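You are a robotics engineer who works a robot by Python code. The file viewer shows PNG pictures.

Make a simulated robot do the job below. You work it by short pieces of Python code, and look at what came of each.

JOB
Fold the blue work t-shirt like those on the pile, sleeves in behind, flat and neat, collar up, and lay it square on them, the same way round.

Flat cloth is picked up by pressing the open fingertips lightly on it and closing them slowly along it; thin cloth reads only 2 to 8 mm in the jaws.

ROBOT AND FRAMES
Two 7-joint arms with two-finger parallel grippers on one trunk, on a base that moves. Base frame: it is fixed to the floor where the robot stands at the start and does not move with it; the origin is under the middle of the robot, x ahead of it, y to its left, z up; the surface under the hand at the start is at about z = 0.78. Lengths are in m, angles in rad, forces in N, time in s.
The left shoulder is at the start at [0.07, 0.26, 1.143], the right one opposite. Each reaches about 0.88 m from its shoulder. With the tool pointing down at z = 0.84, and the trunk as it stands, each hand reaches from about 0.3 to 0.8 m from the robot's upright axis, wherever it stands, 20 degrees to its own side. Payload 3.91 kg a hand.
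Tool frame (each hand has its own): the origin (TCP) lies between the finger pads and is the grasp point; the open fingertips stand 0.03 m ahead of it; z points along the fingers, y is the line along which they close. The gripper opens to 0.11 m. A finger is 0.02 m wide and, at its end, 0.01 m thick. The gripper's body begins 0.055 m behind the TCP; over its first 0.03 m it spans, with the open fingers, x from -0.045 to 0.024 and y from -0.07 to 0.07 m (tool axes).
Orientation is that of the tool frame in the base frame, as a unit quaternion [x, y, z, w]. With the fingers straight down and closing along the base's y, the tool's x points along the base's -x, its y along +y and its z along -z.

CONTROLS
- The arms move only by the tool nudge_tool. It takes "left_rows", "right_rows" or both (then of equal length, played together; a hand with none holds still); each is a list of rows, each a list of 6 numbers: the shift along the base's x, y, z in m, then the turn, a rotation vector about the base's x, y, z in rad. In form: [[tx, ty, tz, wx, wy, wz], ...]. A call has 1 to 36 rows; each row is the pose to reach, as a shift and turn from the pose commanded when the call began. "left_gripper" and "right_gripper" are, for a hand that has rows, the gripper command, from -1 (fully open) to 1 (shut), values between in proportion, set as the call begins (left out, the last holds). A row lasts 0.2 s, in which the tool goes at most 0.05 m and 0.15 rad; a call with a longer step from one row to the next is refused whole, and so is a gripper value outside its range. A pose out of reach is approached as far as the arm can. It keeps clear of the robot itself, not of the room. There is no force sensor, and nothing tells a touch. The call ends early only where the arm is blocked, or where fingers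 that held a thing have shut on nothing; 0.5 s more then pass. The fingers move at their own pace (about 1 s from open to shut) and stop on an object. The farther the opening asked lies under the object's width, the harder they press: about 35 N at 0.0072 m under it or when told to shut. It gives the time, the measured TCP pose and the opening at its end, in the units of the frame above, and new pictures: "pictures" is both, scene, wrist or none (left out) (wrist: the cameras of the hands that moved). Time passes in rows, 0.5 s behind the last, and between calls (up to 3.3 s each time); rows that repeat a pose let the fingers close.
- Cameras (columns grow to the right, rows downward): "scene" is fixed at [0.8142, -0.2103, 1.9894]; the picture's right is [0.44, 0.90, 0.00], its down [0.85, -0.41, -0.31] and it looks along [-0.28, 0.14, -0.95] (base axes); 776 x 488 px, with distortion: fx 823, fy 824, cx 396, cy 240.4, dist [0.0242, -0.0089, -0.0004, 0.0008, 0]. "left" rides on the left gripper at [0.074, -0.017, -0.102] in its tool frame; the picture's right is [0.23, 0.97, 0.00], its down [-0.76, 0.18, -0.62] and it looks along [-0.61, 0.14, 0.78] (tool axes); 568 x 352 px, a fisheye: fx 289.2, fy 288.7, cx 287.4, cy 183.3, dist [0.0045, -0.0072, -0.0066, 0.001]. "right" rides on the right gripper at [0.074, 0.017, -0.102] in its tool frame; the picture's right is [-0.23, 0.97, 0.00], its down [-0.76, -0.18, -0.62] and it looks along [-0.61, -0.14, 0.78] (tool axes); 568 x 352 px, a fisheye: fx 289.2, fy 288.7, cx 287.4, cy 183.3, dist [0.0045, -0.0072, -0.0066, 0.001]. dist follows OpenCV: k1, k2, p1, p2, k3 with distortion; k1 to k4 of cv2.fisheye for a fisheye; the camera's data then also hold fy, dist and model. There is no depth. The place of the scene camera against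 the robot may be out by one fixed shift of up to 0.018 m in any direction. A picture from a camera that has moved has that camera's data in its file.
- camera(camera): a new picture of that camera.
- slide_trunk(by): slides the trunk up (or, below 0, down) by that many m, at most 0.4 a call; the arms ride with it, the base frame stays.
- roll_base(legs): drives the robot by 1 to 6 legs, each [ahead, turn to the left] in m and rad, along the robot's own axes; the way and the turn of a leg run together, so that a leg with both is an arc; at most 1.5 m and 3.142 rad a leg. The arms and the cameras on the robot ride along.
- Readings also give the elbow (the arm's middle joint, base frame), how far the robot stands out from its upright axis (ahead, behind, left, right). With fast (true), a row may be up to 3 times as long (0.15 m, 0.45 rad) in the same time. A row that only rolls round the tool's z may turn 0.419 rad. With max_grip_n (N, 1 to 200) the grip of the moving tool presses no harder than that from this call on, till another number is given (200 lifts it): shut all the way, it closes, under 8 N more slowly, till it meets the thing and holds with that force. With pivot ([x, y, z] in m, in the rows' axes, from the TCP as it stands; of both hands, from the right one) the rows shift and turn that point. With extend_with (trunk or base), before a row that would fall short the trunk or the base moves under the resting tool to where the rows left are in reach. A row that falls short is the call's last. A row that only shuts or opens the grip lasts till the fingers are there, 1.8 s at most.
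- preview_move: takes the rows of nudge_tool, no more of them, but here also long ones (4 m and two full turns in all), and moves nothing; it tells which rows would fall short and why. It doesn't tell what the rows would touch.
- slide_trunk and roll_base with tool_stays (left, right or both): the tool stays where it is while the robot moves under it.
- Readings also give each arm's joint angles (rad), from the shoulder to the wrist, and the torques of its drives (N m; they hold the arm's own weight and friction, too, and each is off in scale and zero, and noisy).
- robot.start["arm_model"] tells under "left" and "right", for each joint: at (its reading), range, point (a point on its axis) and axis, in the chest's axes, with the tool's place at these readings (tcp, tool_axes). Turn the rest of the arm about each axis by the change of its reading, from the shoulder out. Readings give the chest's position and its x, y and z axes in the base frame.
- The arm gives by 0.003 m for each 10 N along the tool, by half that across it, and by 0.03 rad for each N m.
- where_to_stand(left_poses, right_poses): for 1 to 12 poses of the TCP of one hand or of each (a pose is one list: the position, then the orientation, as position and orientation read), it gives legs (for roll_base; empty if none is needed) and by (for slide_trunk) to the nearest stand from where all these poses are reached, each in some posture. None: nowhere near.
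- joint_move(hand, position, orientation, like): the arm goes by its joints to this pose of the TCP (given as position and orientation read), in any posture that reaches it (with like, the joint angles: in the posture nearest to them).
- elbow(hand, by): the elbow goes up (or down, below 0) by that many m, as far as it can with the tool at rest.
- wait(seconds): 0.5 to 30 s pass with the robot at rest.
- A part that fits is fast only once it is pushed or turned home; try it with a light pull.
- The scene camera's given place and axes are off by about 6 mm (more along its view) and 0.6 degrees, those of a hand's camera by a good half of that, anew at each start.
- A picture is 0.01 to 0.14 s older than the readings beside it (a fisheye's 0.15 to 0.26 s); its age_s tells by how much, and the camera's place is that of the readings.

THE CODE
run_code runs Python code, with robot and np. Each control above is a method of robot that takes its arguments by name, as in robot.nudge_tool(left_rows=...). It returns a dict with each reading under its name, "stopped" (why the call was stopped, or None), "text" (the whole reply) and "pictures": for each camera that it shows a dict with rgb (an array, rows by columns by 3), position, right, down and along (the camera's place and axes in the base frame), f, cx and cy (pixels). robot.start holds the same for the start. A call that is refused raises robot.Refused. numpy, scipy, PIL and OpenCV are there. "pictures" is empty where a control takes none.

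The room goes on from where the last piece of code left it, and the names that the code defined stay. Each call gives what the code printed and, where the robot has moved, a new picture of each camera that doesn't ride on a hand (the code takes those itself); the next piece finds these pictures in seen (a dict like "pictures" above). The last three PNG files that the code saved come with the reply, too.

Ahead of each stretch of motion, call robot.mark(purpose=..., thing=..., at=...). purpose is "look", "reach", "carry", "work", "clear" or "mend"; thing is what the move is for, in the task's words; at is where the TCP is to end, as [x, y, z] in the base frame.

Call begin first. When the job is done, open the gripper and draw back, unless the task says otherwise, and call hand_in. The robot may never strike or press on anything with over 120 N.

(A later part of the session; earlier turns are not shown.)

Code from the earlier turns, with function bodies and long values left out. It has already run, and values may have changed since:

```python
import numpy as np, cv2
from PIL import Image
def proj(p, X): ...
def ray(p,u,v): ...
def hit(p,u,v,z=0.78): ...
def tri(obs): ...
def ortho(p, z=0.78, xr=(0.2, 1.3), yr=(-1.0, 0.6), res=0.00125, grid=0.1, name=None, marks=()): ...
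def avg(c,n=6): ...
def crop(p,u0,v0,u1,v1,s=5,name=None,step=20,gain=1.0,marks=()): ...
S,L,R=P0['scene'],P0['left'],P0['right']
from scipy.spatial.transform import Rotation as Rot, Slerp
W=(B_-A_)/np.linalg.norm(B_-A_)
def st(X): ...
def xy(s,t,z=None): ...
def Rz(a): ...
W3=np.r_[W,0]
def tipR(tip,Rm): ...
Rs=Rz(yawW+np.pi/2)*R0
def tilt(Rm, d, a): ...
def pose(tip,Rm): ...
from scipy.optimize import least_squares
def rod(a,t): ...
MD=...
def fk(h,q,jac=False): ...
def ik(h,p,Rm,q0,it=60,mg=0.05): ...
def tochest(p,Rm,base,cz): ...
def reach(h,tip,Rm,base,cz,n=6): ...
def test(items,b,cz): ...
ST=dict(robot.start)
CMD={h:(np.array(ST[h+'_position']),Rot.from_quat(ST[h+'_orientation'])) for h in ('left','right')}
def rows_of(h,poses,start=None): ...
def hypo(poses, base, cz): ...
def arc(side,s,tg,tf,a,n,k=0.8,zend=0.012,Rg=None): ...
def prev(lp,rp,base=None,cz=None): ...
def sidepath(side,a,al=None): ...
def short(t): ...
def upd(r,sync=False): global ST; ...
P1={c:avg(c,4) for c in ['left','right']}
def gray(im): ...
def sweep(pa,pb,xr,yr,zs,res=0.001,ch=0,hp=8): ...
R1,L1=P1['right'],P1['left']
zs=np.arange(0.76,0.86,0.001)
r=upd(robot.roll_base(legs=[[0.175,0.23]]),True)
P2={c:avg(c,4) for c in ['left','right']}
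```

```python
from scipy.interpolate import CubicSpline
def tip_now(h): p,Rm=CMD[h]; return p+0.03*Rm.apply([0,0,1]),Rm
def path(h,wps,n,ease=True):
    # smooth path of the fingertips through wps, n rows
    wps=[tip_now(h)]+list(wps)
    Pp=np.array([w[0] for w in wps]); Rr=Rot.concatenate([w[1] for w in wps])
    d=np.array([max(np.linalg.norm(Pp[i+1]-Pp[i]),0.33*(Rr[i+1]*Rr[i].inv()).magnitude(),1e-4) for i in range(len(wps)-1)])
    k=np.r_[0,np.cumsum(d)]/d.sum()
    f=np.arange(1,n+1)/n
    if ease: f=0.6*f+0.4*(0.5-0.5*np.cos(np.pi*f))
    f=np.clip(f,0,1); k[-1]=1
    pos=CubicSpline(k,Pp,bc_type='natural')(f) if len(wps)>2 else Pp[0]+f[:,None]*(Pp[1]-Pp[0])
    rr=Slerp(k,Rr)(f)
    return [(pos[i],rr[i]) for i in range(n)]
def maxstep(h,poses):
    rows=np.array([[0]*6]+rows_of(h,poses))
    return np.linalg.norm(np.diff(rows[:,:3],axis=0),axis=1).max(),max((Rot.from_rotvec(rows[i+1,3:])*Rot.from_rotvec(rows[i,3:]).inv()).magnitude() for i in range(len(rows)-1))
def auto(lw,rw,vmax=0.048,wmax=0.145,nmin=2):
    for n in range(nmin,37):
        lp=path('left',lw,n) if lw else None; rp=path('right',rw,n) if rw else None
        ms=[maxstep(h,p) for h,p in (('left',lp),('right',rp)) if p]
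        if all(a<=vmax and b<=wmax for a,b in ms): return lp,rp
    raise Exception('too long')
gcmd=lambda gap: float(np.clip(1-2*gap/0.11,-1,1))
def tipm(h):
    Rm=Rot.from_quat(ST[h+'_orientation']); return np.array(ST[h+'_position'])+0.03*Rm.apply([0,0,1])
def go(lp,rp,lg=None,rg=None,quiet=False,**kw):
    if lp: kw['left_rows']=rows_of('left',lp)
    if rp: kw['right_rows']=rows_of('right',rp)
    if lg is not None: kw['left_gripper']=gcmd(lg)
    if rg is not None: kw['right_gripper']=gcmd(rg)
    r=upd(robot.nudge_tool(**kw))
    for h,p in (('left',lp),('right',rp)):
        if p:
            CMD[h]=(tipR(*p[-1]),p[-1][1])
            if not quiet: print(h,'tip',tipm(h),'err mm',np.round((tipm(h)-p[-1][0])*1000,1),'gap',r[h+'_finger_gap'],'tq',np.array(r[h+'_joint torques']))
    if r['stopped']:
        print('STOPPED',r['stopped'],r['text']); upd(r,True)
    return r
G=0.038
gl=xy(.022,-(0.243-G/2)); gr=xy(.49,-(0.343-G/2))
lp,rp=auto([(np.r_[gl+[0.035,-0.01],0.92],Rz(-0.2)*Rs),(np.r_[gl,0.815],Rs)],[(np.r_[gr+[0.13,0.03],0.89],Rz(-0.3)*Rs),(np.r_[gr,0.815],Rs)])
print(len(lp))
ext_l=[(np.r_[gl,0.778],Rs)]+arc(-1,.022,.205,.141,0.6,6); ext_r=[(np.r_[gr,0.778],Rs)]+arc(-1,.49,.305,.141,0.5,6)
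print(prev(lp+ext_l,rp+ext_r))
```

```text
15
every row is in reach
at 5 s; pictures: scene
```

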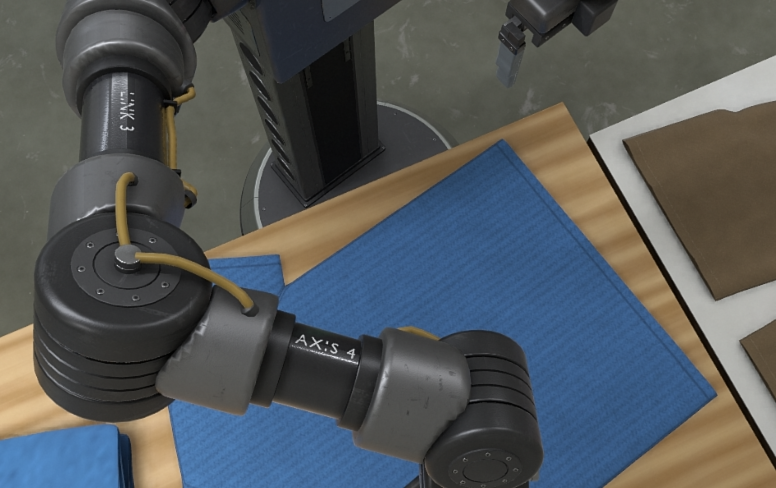

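```python
robot.mark(purpose='reach',thing='near sleeve and hem corner of the blue t-shirt',at=[float(gr[0]),float(gr[1]),0.81])
r=go(lp,rp,G,G); print(r['text'])
def wrist(n=3,save=True,s=2):
    Q={c:avg(c,n) for c in ['left','right']}
    if save:
        im=np.vstack([cv2.resize(Q[c]['rgb'],None,fx=s,fy=s,interpolation=cv2.INTER_CUBIC) for c in Q])
        Image.fromarray(np.clip(255*(im/255.)**(1/1.25),0,255).astype(np.uint8)).save('w.png')
    return Q
P3=wrist()
def fingers(h,gap=None,z=None):
    Rm=Rot.from_quat(ST[h+'_orientation']); t=tipm(h); g=(gap or ST[h+'_finger_gap'])/2
    pts=[t+Rm.apply([a,b,0]) for a in (-.01,.01) for b in (-g-.01,-g,g,g+.01)]
    return pts
a=ortho(P3['left'],0.781,(0.33,0.53),(0.07,0.32),0.0004,0.02,marks=fingers('left'))
b=ortho(P3['right'],0.781,(0.31,0.51),(-0.40,-0.15),0.0004,0.02,marks=fingers('right'))
Image.fromarray(np.hstack([a[:500],b[:500]])).save('a.png')
```

```text
left tip [0.4089 0.1747 0.8142] err mm [ 0.7  0.7 -0.8] gap 0.0382 tq [17.15  0.33  5.3   3.04  0.11  0.16 -0.07]
right tip [ 0.3919 -0.304   0.8148] err mm [ 0.5  0.3 -0.2] gap 0.0374 tq [ 5.5   9.95  1.71  7.64  0.26  0.24 -0.14]
clock: 8.5
left_position: [0.4089, 0.1747, 0.8442]
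left_orientation: [0.765, -0.643, 0.0, 0.001]
left_finger_gap: 0.0382
left_joint angles: [1.279, 0.035, -2.229, 2.143, -1.14, -0.597, -1.126]
left_joint torques: [17.15, 0.33, 5.3, 3.04, 0.11, 0.16, -0.07]
left_elbow: [0.536, 0.359, 1.196]
right_position: [0.3918, -0.3039, 0.8448]
right_orientation: [0.766, -0.643, 0.002, 0.0]
right_finger_gap: 0.0374
right_joint angles: [0.824, 1.227, -2.105, 2.407, -0.6, -1.002, 0.756]
right_joint torques: [5.5, 9.95, 1.71, 7.64, 0.26, 0.24, -0.14]
right_elbow: [0.481, -0.533, 1.207]
left joints allow a turn about the tool's z of: [1.92, -4.189]
right joints allow a turn about the tool's z of: [2.269, -3.665]
trunk travel left (down, up): [-0.833, 0.107]
robot x, y, heading: [0.1745, 0.0172, 0.228]
stands out: [0.51, 0.28, 0.33, 0.68]
chest position: [0.1758, 0.0196, 1.3226]
chest axes: [[0.974, 0.2264, 0.0003], [-0.2264, 0.974, 0.0002], [-0.0002, -0.0003, 1.0]]
at 9 s; pictures: scene, w.png, a.png
```

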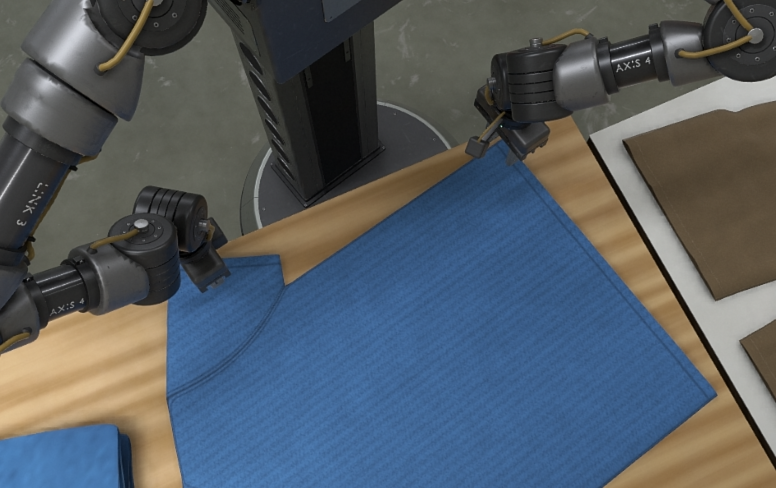

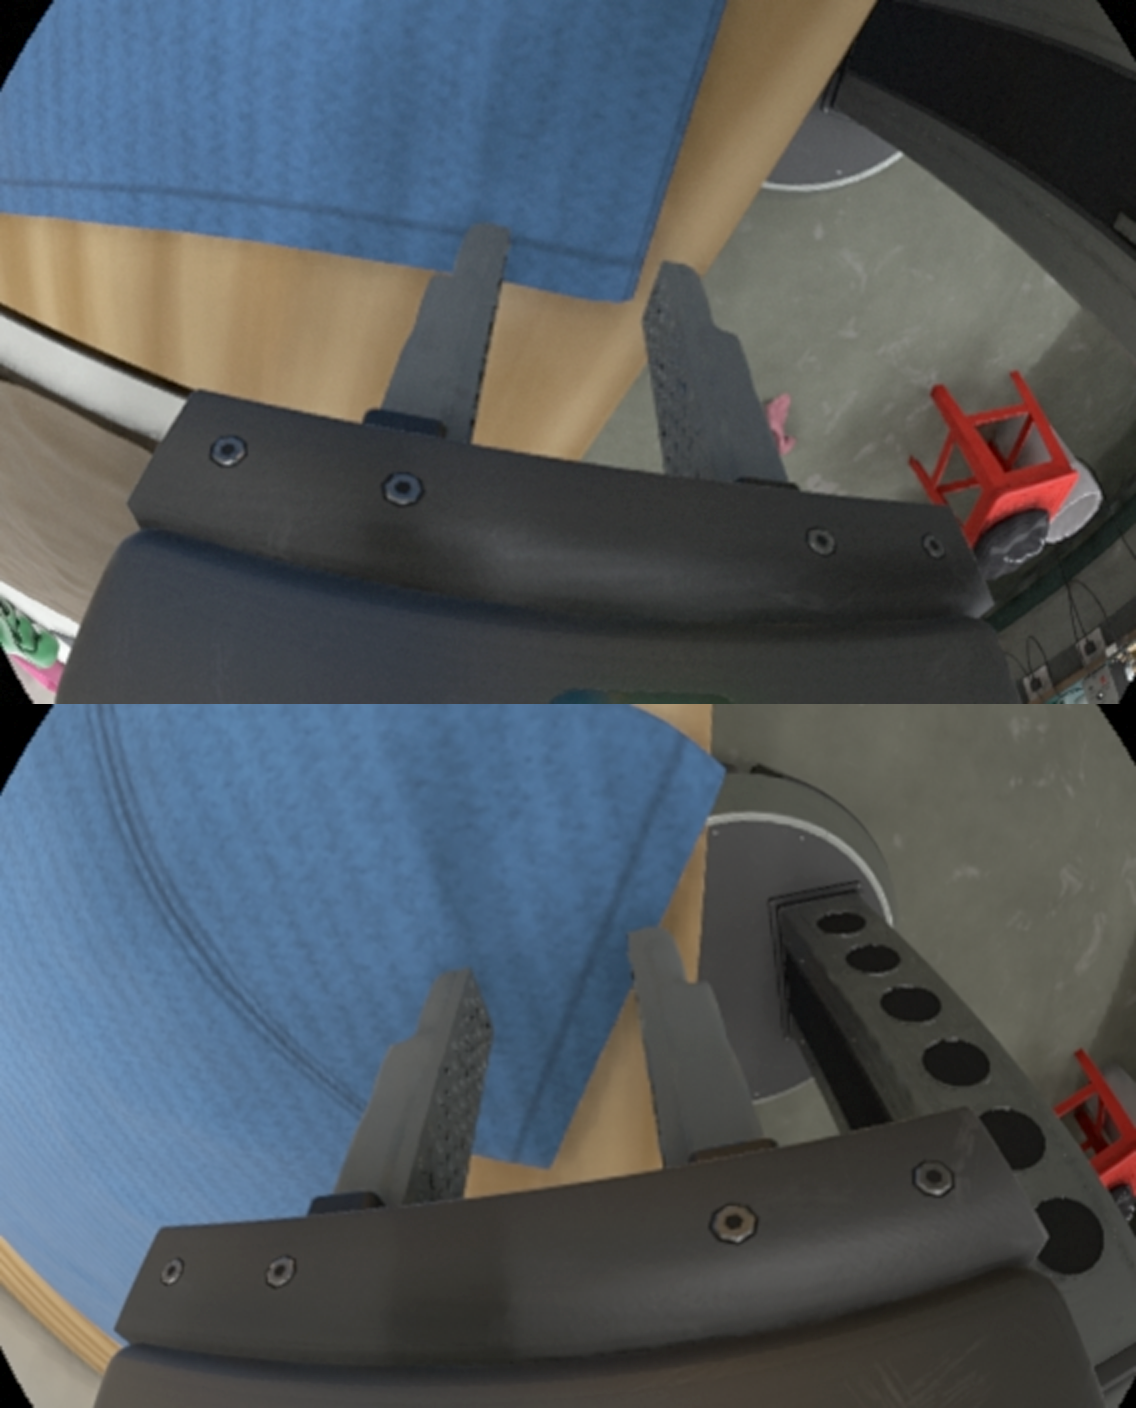

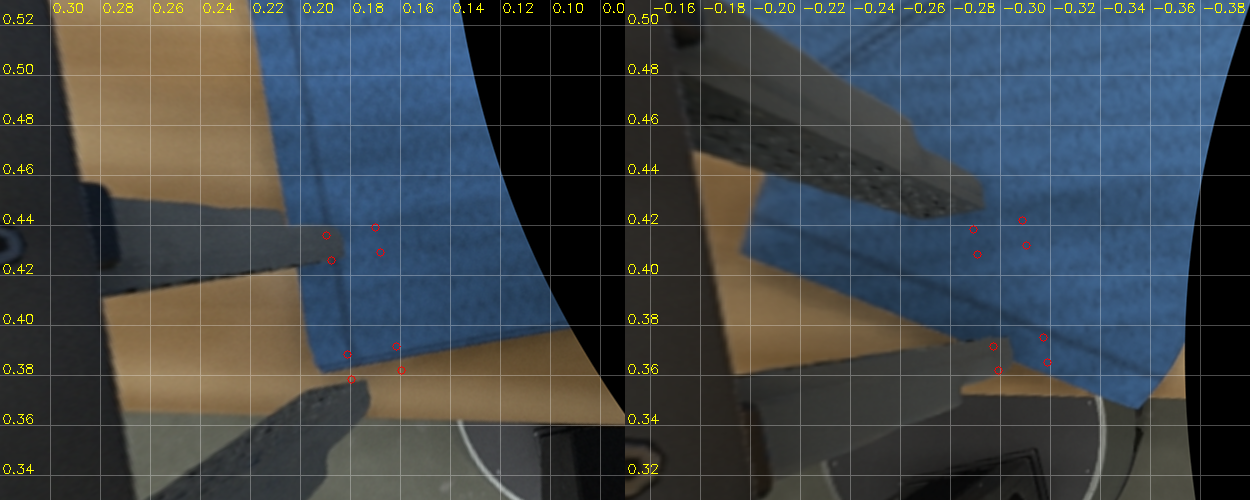

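```python
L3,R3=P3['left'],P3['right']
zs=np.arange(0.765,0.80,0.0005)
print('L hem',sweep(L,L3,(0.37,0.42),(0.11,0.18),zs),sweep(L1,L3,(0.37,0.42),(0.11,0.18),zs),sweep(L,L3,(0.45,0.55),(0.18,0.25),zs),sweep(L1,L3,(0.45,0.55),(0.18,0.25),zs))
print('R seam',sweep(R,R3,(0.515,0.56),(-0.34,-0.30),zs),sweep(L1,R3,(0.38,0.42),(-0.27,-0.18),zs),sweep(S,R3,(0.38,0.42),(-0.24,-0.18),zs))
print(tri([(L3,316,149.5),(L,369.5,112),(L1,348,75.5)]))
print(tri([(R3,275.5,231.5),(L,114,80),(L1,157,51)]))
print(tri([(R3,363,32),(L,46.5,42.5),(L1,101,22)]))
a=crop(L3,200,80,400,200,5,gain=1.3,marks=fingers('left')); b=crop(R3,180,90,380,210,5,gain=1.3,marks=fingers('right'))
Image.fromarray(np.vstack([a,b])).save('a.png')
```

```text
L hem (np.float64(0.7775), np.float32(0.84)) (np.float64(0.7755), np.float32(0.859)) (np.float64(0.7755), np.float32(0.974)) (np.float64(0.7795), np.float32(0.968))
R seam (np.float64(0.789), np.float32(0.192)) (np.float64(0.7725), np.float32(0.713)) (np.float64(0.792), np.float32(0.474))
(array([0.3796, 0.1945, 0.7779]), [array([-1.2,  1.9]), array([-0.4, -0.8]), array([-0.3,  0.2])])
(array([ 0.4032, -0.2009,  0.7832]), [array([ 4.7, -1.7]), array([-0.2,  0.9]), array([0.2, 1.3])])
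(array([ 0.3439, -0.3538,  0.7728]), [array([0.5, 0.3]), array([0.8, 0. ]), array([-0.7,  0. ])])
at 9 s; pictures: a.png
```

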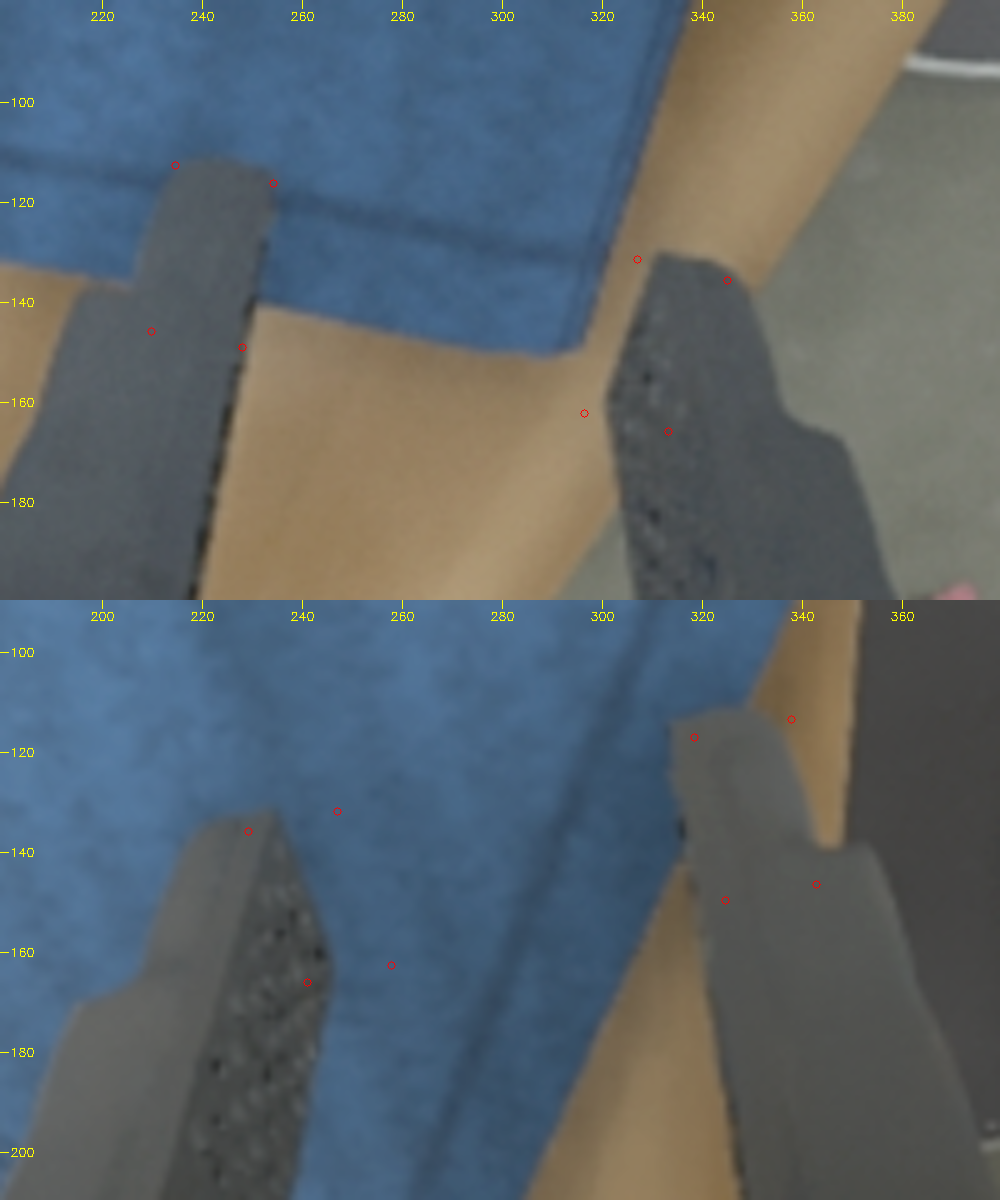

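```python
L2,R2=P2['left'],P2['right']
def adj(p,x):
    q=dict(p); M=np.array([p['right'],p['down'],p['along']]).T
    u,s_,vt=np.linalg.svd(M); M=u@vt
    M2=M@Rot.from_rotvec(x[3:]).as_matrix()
    q['position']=p['position']+M@x[:3]; q['right'],q['down'],q['along']=M2.T; return q
views={'S':(S,'scene'),'L':(L,'left'),'L1':(L1,'left'),'L2':(L2,'left'),'L3':(L3,'left'),'R':(R,'right'),'R1':(R1,'right'),'R2':(R2,'right'),'R3':(R3,'right')}
feats={'hemn':xy(0,-.25),'hemf':xy(0,.25),'armn':xy(.414,-.251),'armf':xy(.414,.251),'cln':xy(.394,-.297),'clf':xy(.394,.297),'ctn':xy(.527,-.38),'shn':xy(.647,-.213),'shf':xy(.647,.213),'nkn':xy(.708,-.078),'nkf':xy(.708,.078)}
vis={'hemn':['L3','S','L','L1'],'hemf':['S','R1','R2','L2'],'armn':['L','S','L1'],'armf':['R2','R1'],'cln':['R3','S','L','L1'],'clf':['R2','R1'],'ctn':['R3','L','L1'],'shn':['R','R1','L','L1'],'shf':['R2','R1','L2'],'nkn':['R1','L','L1','L2'],'nkf':['R','R1','R2','L2']}
def blue(im):
    im=im.astype(np.float32); return np.clip(((im[...,2]-im[...,0])/(im.sum(-1)+1)+0.15)/0.35,0,1)
obs=[];tiles=[]
for n,c in feats.items():
    ref=None;row=[]
    for v in vis[n]:
        p=views[v][0]; hw=0.04;res=0.0005
        im=ortho(p,0.779,(c[0]-hw,c[0]+hw),(c[1]-hw,c[1]+hw),res,grid=0)[:160,:160]
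        b=cv2.GaussianBlur(blue(im),(0,0),3)
        if ref is None: ref=b[40:120,40:120]; d=np.zeros(2); sc=1
        else:
            m=cv2.matchTemplate(b,ref,cv2.TM_SQDIFF); j=np.unravel_index(np.argmin(m),m.shape); d=-(np.array(j)-40)*res; sc=m.min()/6400
        X=np.r_[c+d,0.779]; obs.append((n,v,proj(p,X)))
        im=im.copy(); cv2.circle(im,(int(80-d[1]/res),int(80-d[0]/res)),3,(255,0,0),1); cv2.putText(im,n+' '+v,(2,12),0,0.4,(255,255,0),1); row.append(im)
    while len(row)<4: row.append(np.zeros((160,160,3),np.uint8))
    tiles.append(np.hstack(row))
tiles.append(np.zeros_like(tiles[0]))
Image.fromarray(np.hstack([np.vstack(tiles[:6]),np.vstack(tiles[6:])])).save('a.png')
toolcam={'left':dict(L,position=np.array([0.074,-0.017,-0.102])),'right':dict(R,position=np.array([0.074,0.017,-0.102]))}
for h,p in (('left',L),('right',R)):
    Rm=Rot.from_quat(robot.start[h+'_orientation']); Rm=Rot.from_matrix(MD[h]['R'])
    toolcam[h]['position']=np.array([0.074,-0.0172 if h=='left' else 0.0172,-0.102])
    for k in ('right','down','along'): toolcam[h][k]=Rm.inv().apply(p[k])
    print(h,Rm.inv().apply(p['position']-robot.start[h+'_position']),[toolcam[h][k] for k in ('right','down','along')])
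fo=[('left',.0382,-1,1,255,116),('left',.0382,1,1,311,130),('left',.0382,1,-1,301,160),('left',.11,-1,1,185.3,102.8),('left',.11,-1,-1,184.3,133.3),('left',.11,1,1,391.3,146.3),('left',.11,1,-1,378.8,171.3),
('right',.0374,-1,1,234.5,131.5),('right',.0374,-1,-1,246,162),('right',.0374,1,1,313.5,114),('right',.0374,1,-1,316.5,145),('right',.11,-1,1,172,147.5),('right',.11,-1,-1,186,175),('right',.11,1,1,387.3,101.3),('right',.11,1,-1,388.8,133.8)]
names=list(feats)
def resid(x):
    off={'scene':x[0:6],'left':x[6:12],'right':x[12:18]}; zc=x[18]; dg,dw,dz=x[19:22]; F=x[22:].reshape(-1,2)
    r=[x[0:3]/0.01,x[3:6]/0.008,x[6:9]/0.003,x[9:12]/0.005,x[12:15]/0.003,x[15:18]/0.005,[dg/0.001,dw/0.001,dz/0.001]]
    V={v:adj(p,off[c]) for v,(p,c) in views.items()}
    for n,v,uv in obs: r.append((proj(V[v],np.r_[F[names.index(n)],zc])-uv)/(1.5 if v.endswith('3') else 0.8))
    for h,g,sy,sx,u,v in fo: r.append((proj(adj(toolcam[h],off[h]),[sx*(0.01+dw),sy*(g/2+dg),0.03+dz])-[u,v])/1.0)
    return np.concatenate(r)
x0=np.r_[np.zeros(18),0.779,0,0,0,np.concatenate([feats[n] for n in names])]
sol=least_squares(resid,x0,loss='soft_l1',x_scale=0.003)
x=sol.x; print(x[:22],np.sqrt(np.mean(sol.fun**2)))
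print('sd z',np.sqrt(np.linalg.inv(sol.jac.T@sol.jac)[18,18]))
OFF={'scene':x[0:6],'left':x[6:12],'right':x[12:18]}
```

```text
left [ 0.0744 -0.0175 -0.1019] [array([ 0.2271,  0.9739, -0.0008]), array([-0.7614,  0.1771, -0.6237]), array([-0.6073,  0.1422,  0.7818])]
right [ 0.0744  0.0168 -0.1019] [array([-0.2273,  0.9739, -0.0007]), array([-0.7613, -0.1781, -0.6234]), array([-0.6073, -0.1411,  0.7819])]
[ 0.0039  0.002   0.0162 -0.0005  0.0022  0.0005 -0.0001  0.0002  0.0002 -0.0054 -0.0017 -0.0035  0.005  -0.0006  0.0098  0.0015 -0.0025  0.0053
  0.7822  0.0003 -0.0009 -0.0004] 2.303609155063803
sd z 0.0016399656407217666
at 9 s; pictures: a.png
```

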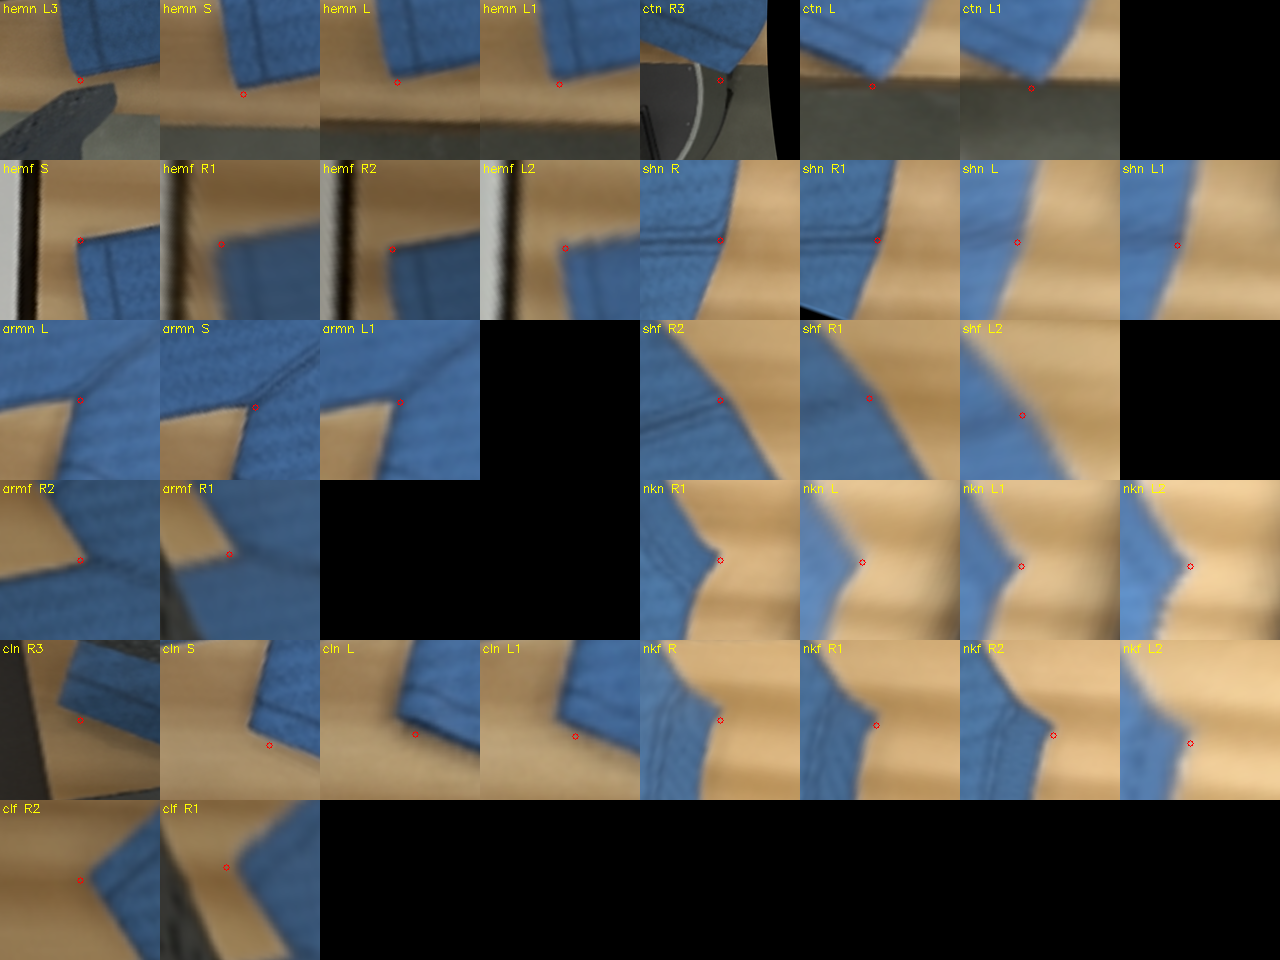

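```python
def resid(x,show=False):
    off={'scene':x[0:6],'left':x[6:12],'right':x[12:18]}; zc=x[18]; dg,dw,dz=x[19:22]; F=x[22:].reshape(-1,3)
    r=[x[0:3]/0.01,x[3:6]/0.008,x[6:9]/0.003,x[9:12]/0.005,x[12:15]/0.003,x[15:18]/0.005,[dg/0.001,dw/0.001,dz/0.001]]
    r.append((F[:,2]-zc)/np.array([0.01 if n[:2] in('cl','ct') else 0.002 for n in names]))
    V={v:adj(p,off[c]) for v,(p,c) in views.items()}
    for n,v,uv in obs:
        e=proj(V[v],F[names.index(n)])-uv; r.append(e/(1.5 if v.endswith('3') else 0.8))
        if show and np.abs(e).max()>1: print(n,v,e)
    for h,g,sy,sx,u,v in fo:
        e=proj(adj(toolcam[h],off[h]),[sx*(0.01+dw),sy*(g/2+dg),0.03+dz])-[u,v]; r.append(e/1.0)
        if show: print(h,g,sy,sx,e)
    return np.concatenate(r)
x0=np.r_[np.zeros(18),0.779,0,0,0,np.concatenate([np.r_[feats[n],0.78] for n in names])]
sol=least_squares(resid,x0,loss='soft_l1',x_scale=0.003)
x=sol.x; print(x[:22],np.sqrt(np.mean(sol.fun**2))); resid(x,True)
for n,f in zip(names,x[22:].reshape(-1,3)): print(n,f)
```

```text
[ 0.0041  0.002   0.0156 -0.0005  0.0021  0.0008 -0.0001  0.0003  0.0003 -0.0048 -0.0013 -0.0037  0.0051 -0.0007  0.0099  0.0009 -0.0028  0.0048
  0.7812  0.0003 -0.0009 -0.0004] 2.2045834357058003
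ctn R3 [-1.0476  0.3715]
left 0.0382 -1 1 [-0.592  -0.7626]
left 0.0382 1 1 [17.4321  0.9041]
left 0.0382 1 -1 [17.3688 -0.8434]
left 0.11 -1 1 [0.3341 0.3626]
left 0.11 -1 -1 [-0.2381  0.416 ]
left 0.11 1 1 [-2.0926 -0.4399]
left 0.11 1 -1 [-2.2636  0.28  ]
right 0.0374 -1 1 [ 0.7058 -0.121 ]
right 0.0374 -1 -1 [ 0.6485 -0.6284]
right 0.0374 1 1 [-1.3595  0.3717]
right 0.0374 1 -1 [2.5124 1.6819]
right 0.11 -1 1 [-0.2811  0.3042]
right 0.11 -1 -1 [-0.2538 -0.2416]
right 0.11 1 1 [-0.3153 -0.4925]
right 0.11 1 -1 [ 0.2241 -0.0815]
hemn [0.3794 0.1911 0.7814]
hemf [0.8713 0.2779 0.7813]
armn [ 0.4527 -0.2169  0.7813]
armf [ 0.9452 -0.1252  0.7812]
cln [ 0.3963 -0.212   0.7828]
clf [ 0.9841 -0.0988  0.786 ]
ctn [ 0.3416 -0.3463  0.7822]
shn [ 0.5329 -0.4312  0.7797]
shf [ 0.9465 -0.3564  0.7808]
nkn [ 0.6737 -0.4683  0.7817]
nkf [ 0.8197 -0.4414  0.782 ]
at 9 s; pictures: none, as the robot has not moved
```

```python
fo[1]=('left',.0382,1,1,331,130); fo[2]=('left',.0382,1,-1,321,160); fo[10]=('right',.0374,1,-1,319,146)
sol=least_squares(resid,x0,loss='soft_l1',x_scale=0.003)
x=sol.x; print(x[:22],np.sqrt(np.mean(sol.fun**2)))
OFF={'scene':x[0:6].copy(),'left':x[6:12].copy(),'right':x[12:18].copy()}
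def cam(c,n=3): return adj(avg(c,n),OFF[c])
def wrist(n=3,save=True,s=2):
    Q={c:cam(c,n) for c in ['left','right']}
    if save:
        im=np.vstack([cv2.resize(Q[c]['rgb'],None,fx=s,fy=s,interpolation=cv2.INTER_CUBIC) for c in Q])
        Image.fromarray(np.clip(255*(im/255.)**(1/1.25),0,255).astype(np.uint8)).save('w.png')
    return Q
Sa,La,Ra=adj(S,OFF['scene']),adj(L3,OFF['left']),adj(R3,OFF['right'])
R1a,R2a,L1a,L2a=adj(R1,OFF['right']),adj(R2,OFF['right']),adj(L1,OFF['left']),adj(L2,OFF['left'])
zc=x[18]
for n,(p,u,v) in dict(hemn=(Sa,502,139),hemn3=(La,316,149.5),hemf=(Sa,717,395.5),arm=(Sa,285,286),cl=(Sa,279,254.5),cl3=(Ra,275.5,231.5),ct3=(Ra,363,32),sh=(Sa,166,398),nk=(R1a,210,103.5),nk2=(R1a,248.5,166)).items():
    X=hit(p,u,v,zc); print(n,X,st(X))
zs=np.arange(0.80,0.86,0.001)
print('logo',sweep(adj(R,OFF['right']),R1a,(0.6,0.69),(-0.80,-0.64),zs),sweep(L1a,R1a,(0.6,0.72),(-0.74,-0.60),zs),sweep(R2a,R1a,(0.66,0.72),(-0.70,-0.60),zs))
a=ortho(La,zc,(0.33,0.53),(0.07,0.32),0.0004,0.02,marks=fingers('left'))
b=ortho(Ra,zc,(0.31,0.51),(-0.40,-0.15),0.0004,0.02,marks=fingers('right'))
Image.fromarray(np.hstack([a[:500],b[:500]])).save('a.png')
ortho(R1a,z=0.825,xr=(0.35,1.05),yr=(-1.05,-0.35),res=0.0008,grid=0.05,name='c.png')
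```

```text
[ 0.004   0.0013  0.0154 -0.001   0.002   0.0011 -0.0009  0.0002 -0.0002 -0.006  -0.0014 -0.0026  0.0051 -0.0005  0.0082  0.0004 -0.0037  0.005
  0.7822  0.001  -0.0008 -0.0003] 0.5072067980190375
hemn [0.3833 0.1927 0.7822] [-0.0008 -0.2452]
hemn3 [0.3814 0.1924 0.7822] [-0.0008 -0.2471]
hemf [0.8723 0.2784 0.7822] [0.0002 0.2512]
arm [ 0.454  -0.2134  0.7822] [ 0.4114 -0.2465]
cl [ 0.4048 -0.2019  0.7822] [ 0.3915 -0.2929]
cl3 [ 0.4029 -0.2007  0.7822] [ 0.39   -0.2946]
ct3 [ 0.3434 -0.3512  0.7822] [ 0.5279 -0.3794]
sh [ 0.5315 -0.4324  0.7822] [ 0.6406 -0.2084]
nk [ 0.6743 -0.4671  0.7822] [ 0.6997 -0.0739]
nk2 [ 0.8252 -0.4402  0.7822] [0.6995 0.0795]
logo (np.float64(0.833), np.float32(0.963)) (np.float64(0.831), np.float32(0.934)) (np.float64(0.836), np.float32(0.719))
at 9 s; pictures: a.png, c.png
```

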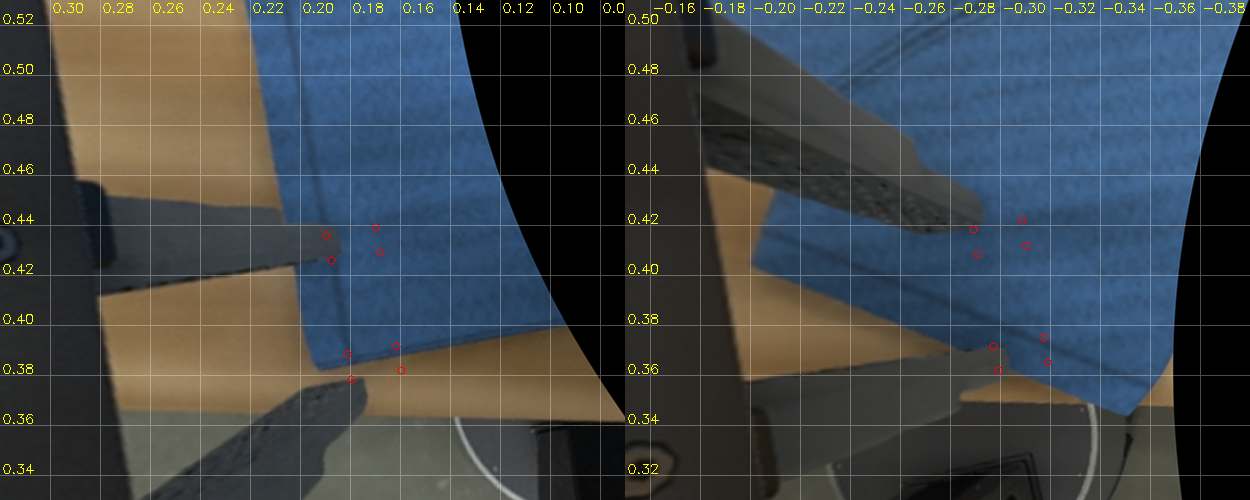

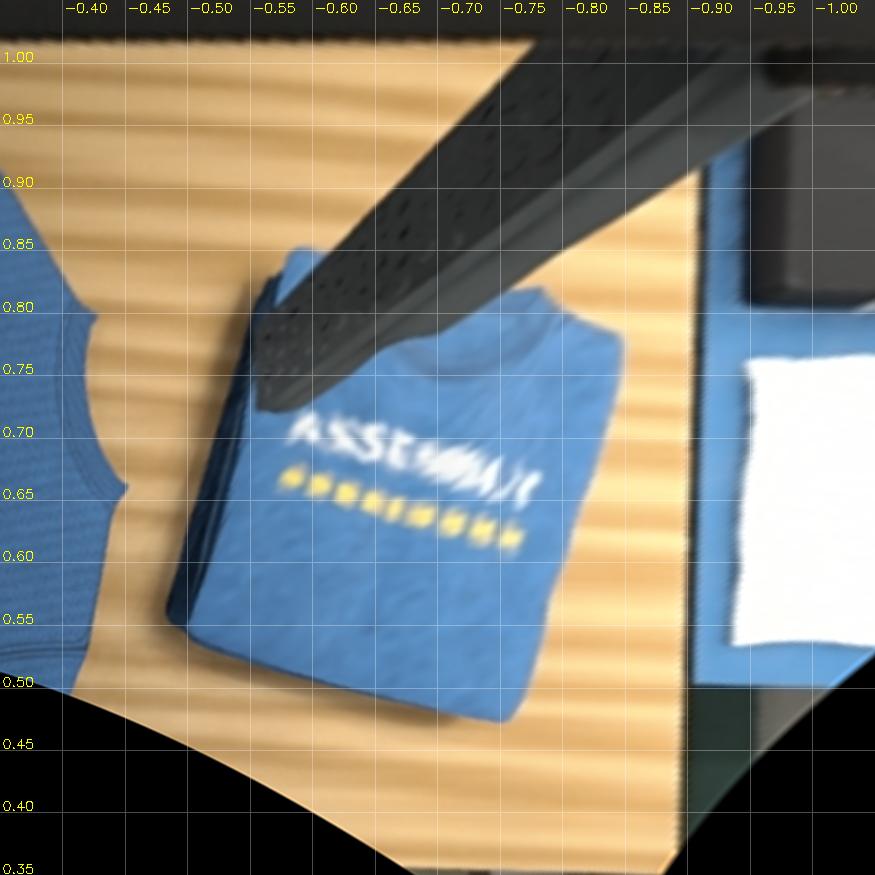

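```python
def fz(h,tq,tq0):
    q=np.array(ST[h+'_joint angles']); p,Rm,J,pts=fk(h,q,True)
    d=np.array(tq)-np.array(tq0)
    F=np.linalg.lstsq(J[:3].T,-d,rcond=None)[0]; jz=J[2]
    return round(float(-jz@d/(jz@jz)),1)
gl=xy(.022,-(0.239-G/2)); gr=xy(.49,-(0.342-G/2))
def down(zl,zr,n=2):
    return go(path('left',[(np.r_[gl,zl],Rs)],n),path('right',[(np.r_[gr,zr],Rs)],n))
r=down(0.785,0.785,2); T0={h:r[h+'_joint torques'] for h in ('left','right')}
r=down(0.779,0.779,1); print([fz(h,r[h+'_joint torques'],T0[h]) for h in ('left','right')])
Q=wrist()
```

```text
left tip [0.4138 0.1755 0.7841] err mm [ 1.7  0.8 -0.9] gap 0.0382 tq [16.02  0.18  5.    3.9   0.2   0.14 -0.09]
right tip [ 0.3938 -0.3035  0.7844] err mm [ 1.5  0.6 -0.6] gap 0.0374 tq [ 4.84 10.05  1.62  6.89  0.23  0.28 -0.22]
left tip [0.4136 0.1755 0.7818] err mm [1.5 0.8 2.8] gap 0.0382 tq [14.74 -0.46  3.22  2.3   0.11  0.24 -0.1 ]
right tip [ 0.3932 -0.3034  0.7824] err mm [0.9 0.7 3.4] gap 0.0374 tq [ 3.62  8.72  0.91  3.58  0.01  0.6  -0.1 ]
[8.2, 14.9]
at 10 s; pictures: scene, w.png
```

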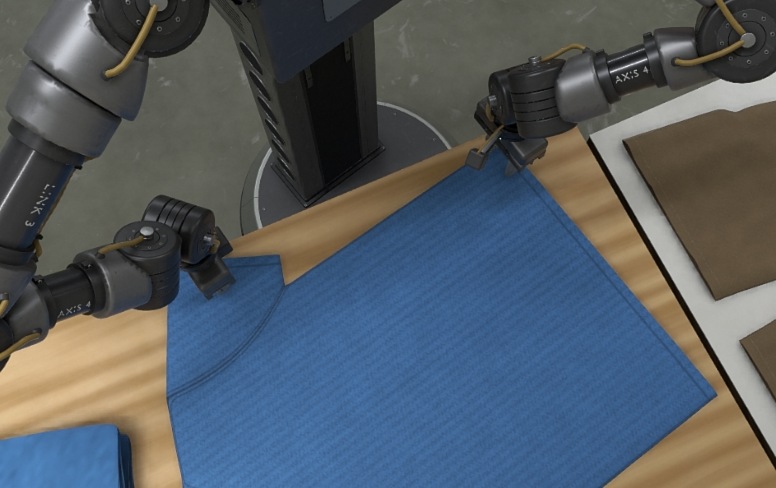

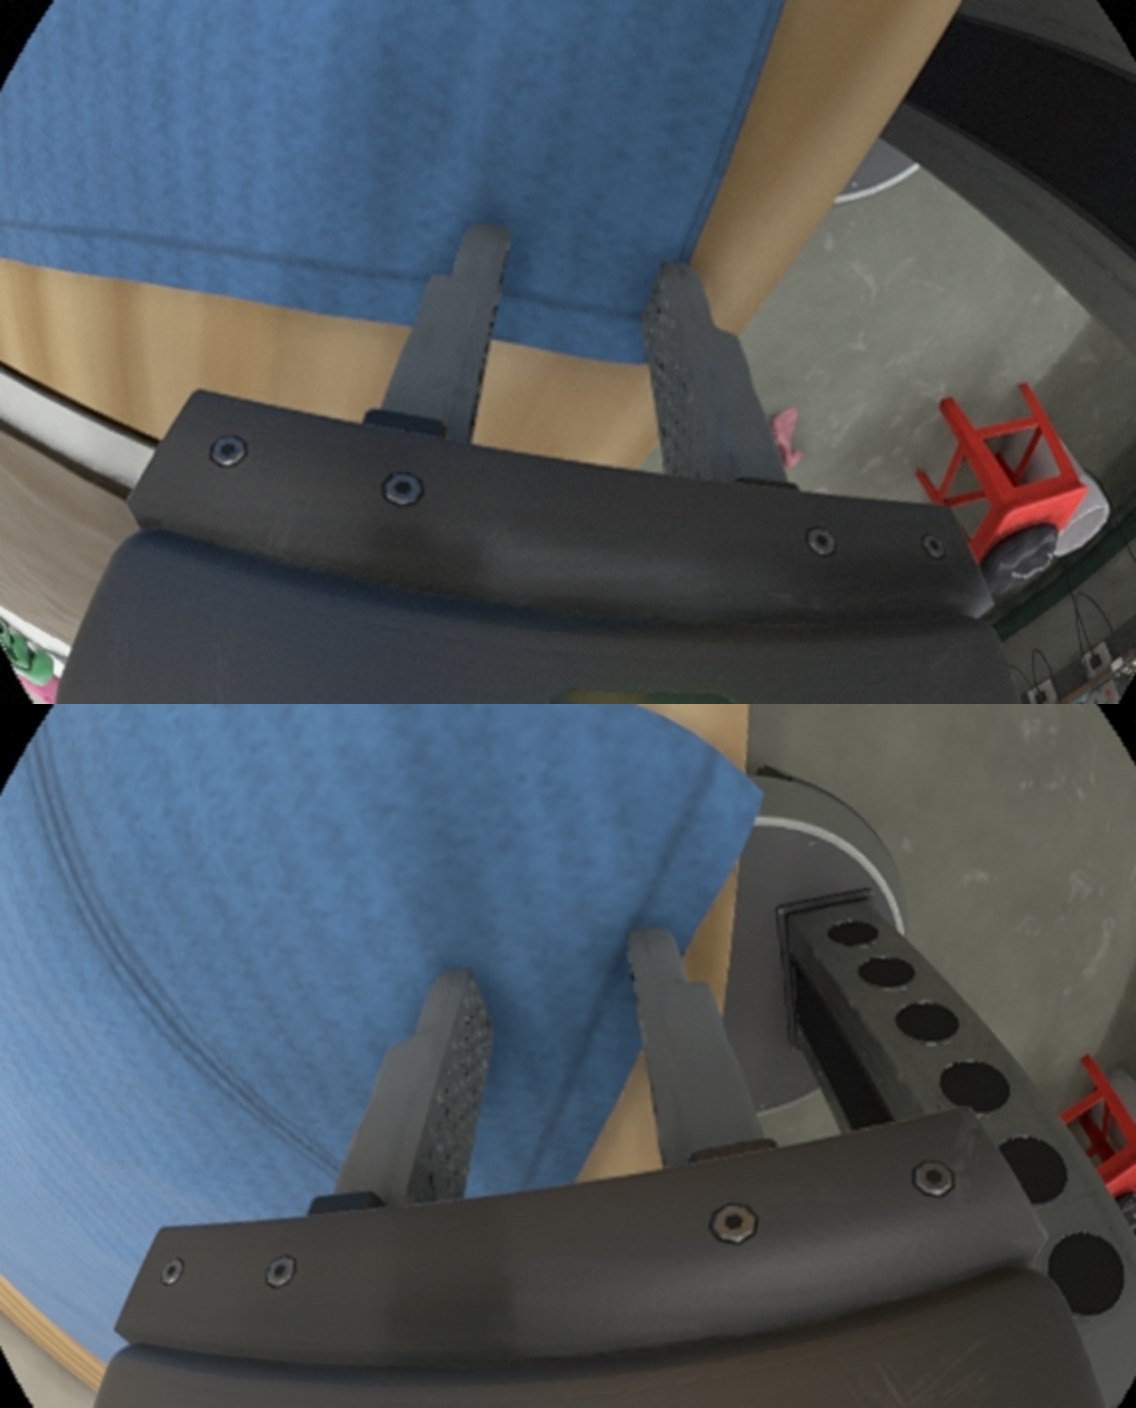

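```python
robot.mark(purpose='work',thing='pinch the near side of the blue t-shirt',at=[float(gr[0]+0.016),float(gr[1]+0.003),0.81])
def pinch(cl,cr,dl,dr,Rl,Rr,zl,zr,g0,gaps,pics=True):
    ims=[]
    for g in gaps:
        sh=(g0-max(g,0.005))/2
        lp=[(np.r_[cl+dl*sh,zl],Rl)] if cl is not None else None
        rp=[(np.r_[cr+dr*sh,zr],Rr)] if cr is not None else None
        r=go(lp,rp,g if lp else None,g if rp else None)
        if pics:
            ims.append(np.hstack([crop(cam(c,2),150,30,420,230,2,gain=1.3,step=1000) for c in ('left','right')]))
    if pics: Image.fromarray(np.vstack(ims)).save('p.png')
pinch(gl,gr,W,W,Rs,Rs,0.7795,0.780,G,[0.027,0.016])
```

```text
left tip [0.4182 0.176  0.7818] err mm [0.7 0.3 2.3] gap 0.0254 tq [15.29  0.92  3.84  2.02  0.13  0.02 -0.07]
right tip [ 0.397  -0.3027  0.7824] err mm [-0.8  0.5  2.4] gap 0.025 tq [ 5.68  9.07  2.15  3.05  0.46 -0.08 -0.19]
left tip [0.4227 0.1771 0.7818] err mm [-0.2  0.4  2.3] gap 0.0152 tq [16.63  0.7   4.25  1.36 -0.06 -0.21 -0.05]
right tip [ 0.4018 -0.3013  0.7824] err mm [-1.4  0.8  2.4] gap 0.0152 tq [ 6.02  9.83  2.15  3.31  0.6  -0.17 -0.14]
at 12 s; pictures: scene, p.png
```

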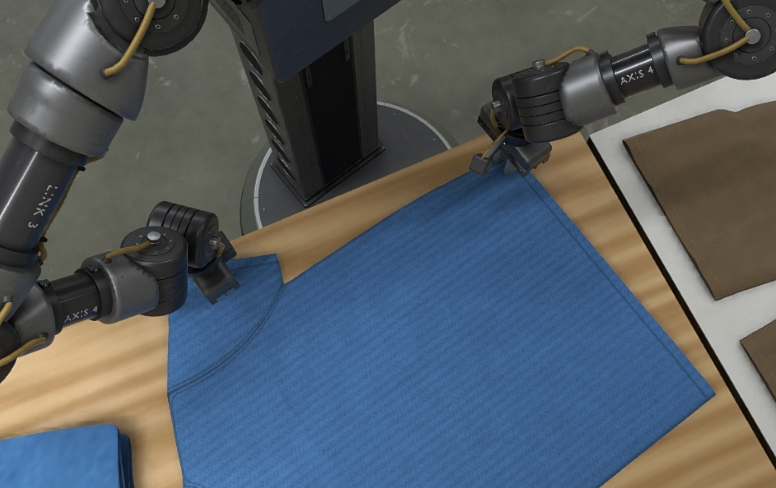

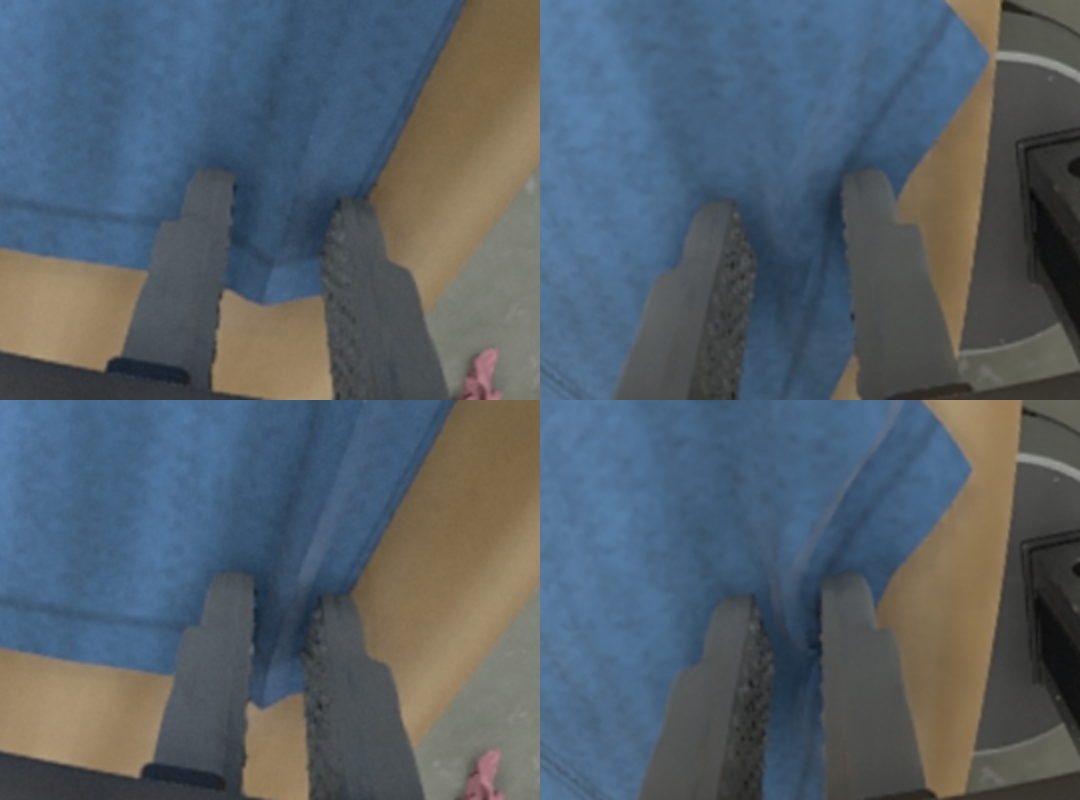

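```python
pinch(gl,gr,W,W,Rs,Rs,0.7805,0.781,G,[0.0],pics=False)
Q=wrist(); S4=cam('scene')
print(st(hit(S4,714,394,zc)))
```

```text
left tip [0.4294 0.1781 0.782 ] err mm [1.  0.6 1.5] gap 0.0047 tq [16.35  1.07  4.74  2.28  0.14 -0.05 -0.03]
right tip [ 0.4081 -0.3002  0.7826] err mm [-0.5  1.   1.6] gap 0.0043 tq [ 6.38  8.89  1.79  3.95  0.4  -0.11 -0.24]
[0.0022 0.2472]
at 13 s; pictures: scene, w.png
```

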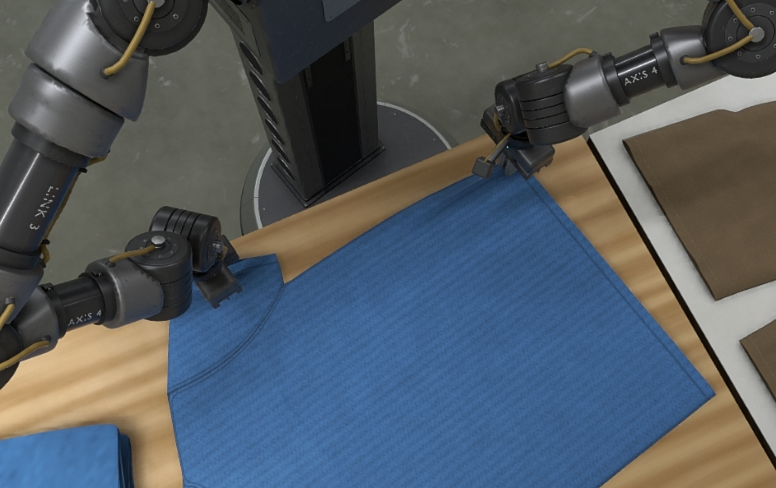

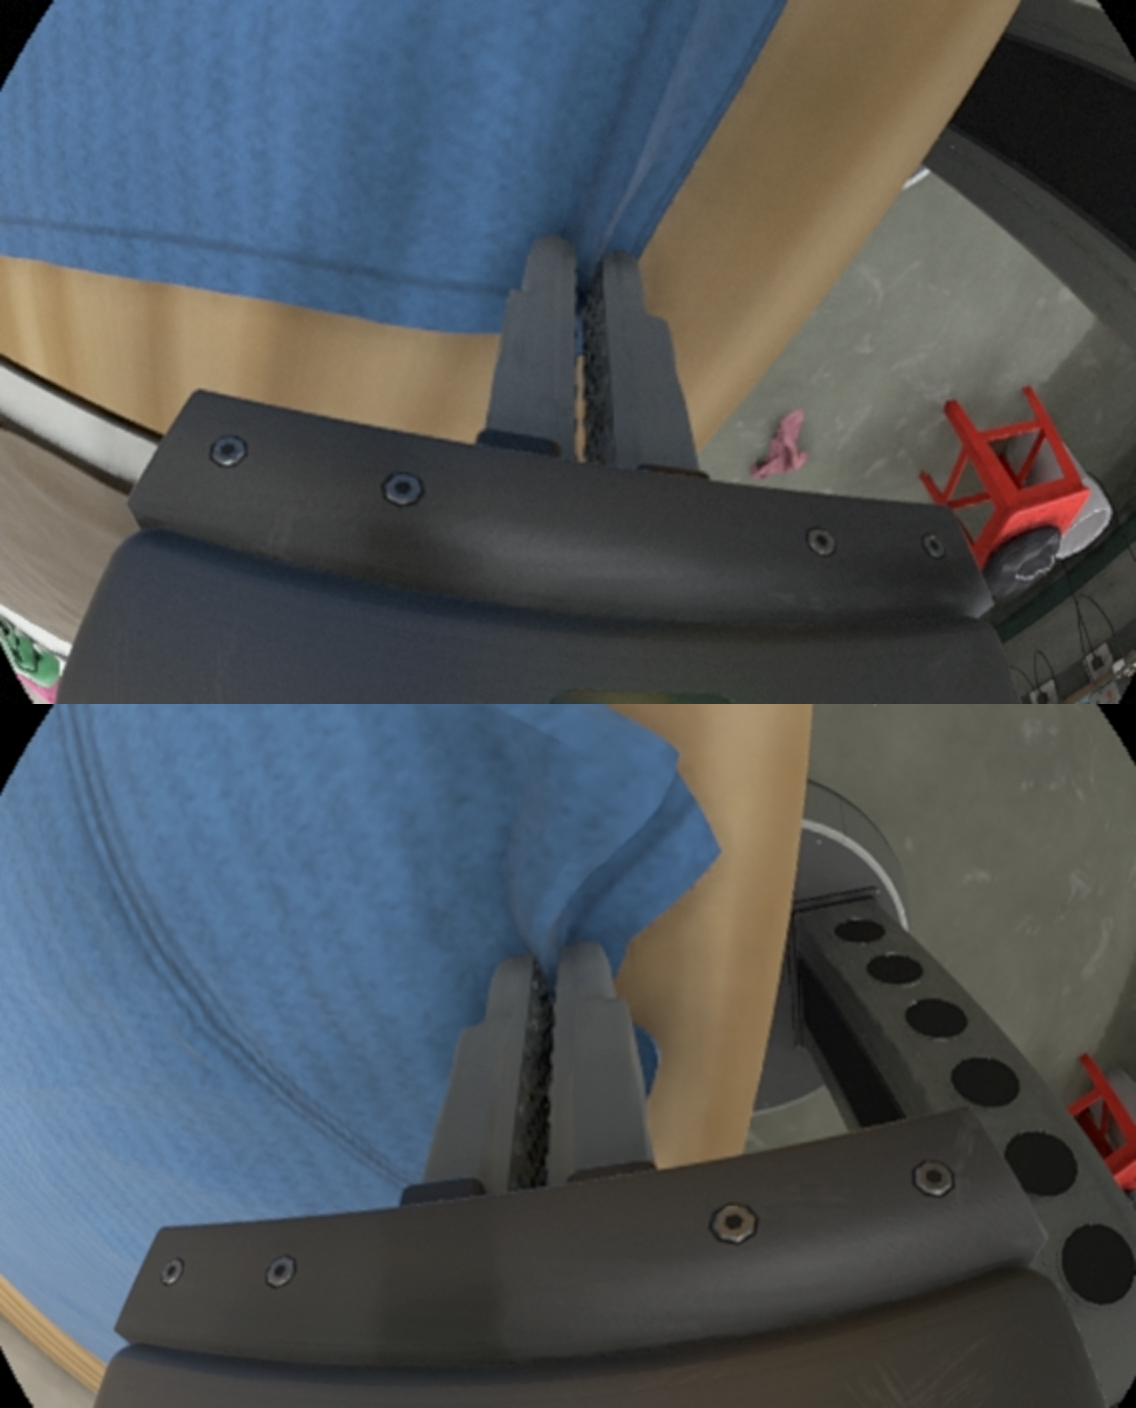

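```python
def arc2(side,s,tg,tf,a,fs,k=0.85,zend=0.014,Rg=None,z0=0.782):
    Rg=Rg or Rs; r=tg-tf; out=[]
    for f in fs:
        c=1-2*f
        out.append((xy(s,side*(tf+r*c),z0+zend*min(1,2.5*f)+k*r*(1-c*c)),tilt(Rg,side*W3,a*f)))
    return out
robot.mark(purpose='work',thing='fold the near side and sleeve of the blue t-shirt in',at=[0.74,-0.245,0.825])
fs=[0.04,0.11,0.2,0.3,0.4,0.5,0.58]
lp=arc2(-1,.022,.2035,.141,0.6,fs); rp=arc2(-1,.49,.3065,.141,0.5,fs)
print(maxstep('left',lp),maxstep('right',rp))
r=go(lp,rp); Q=wrist()
```

```text
(np.float64(0.02068227429586451), 0.06000000000000001) (np.float64(0.04911839105167918), 0.05000000000000014)
left tip [0.5008 0.1905 0.8484] err mm [1.  0.2 0.6] gap 0.0047 tq [20.52  0.99  6.5   1.4   0.17  0.5   0.  ]
right tip [ 0.598  -0.2664  0.9327] err mm [ 0.4  1.3 -0.3] gap 0.0043 tq [17.6   1.8   5.31  0.43 -0.18  0.32 -0.08]
at 15 s; pictures: scene, w.png
```

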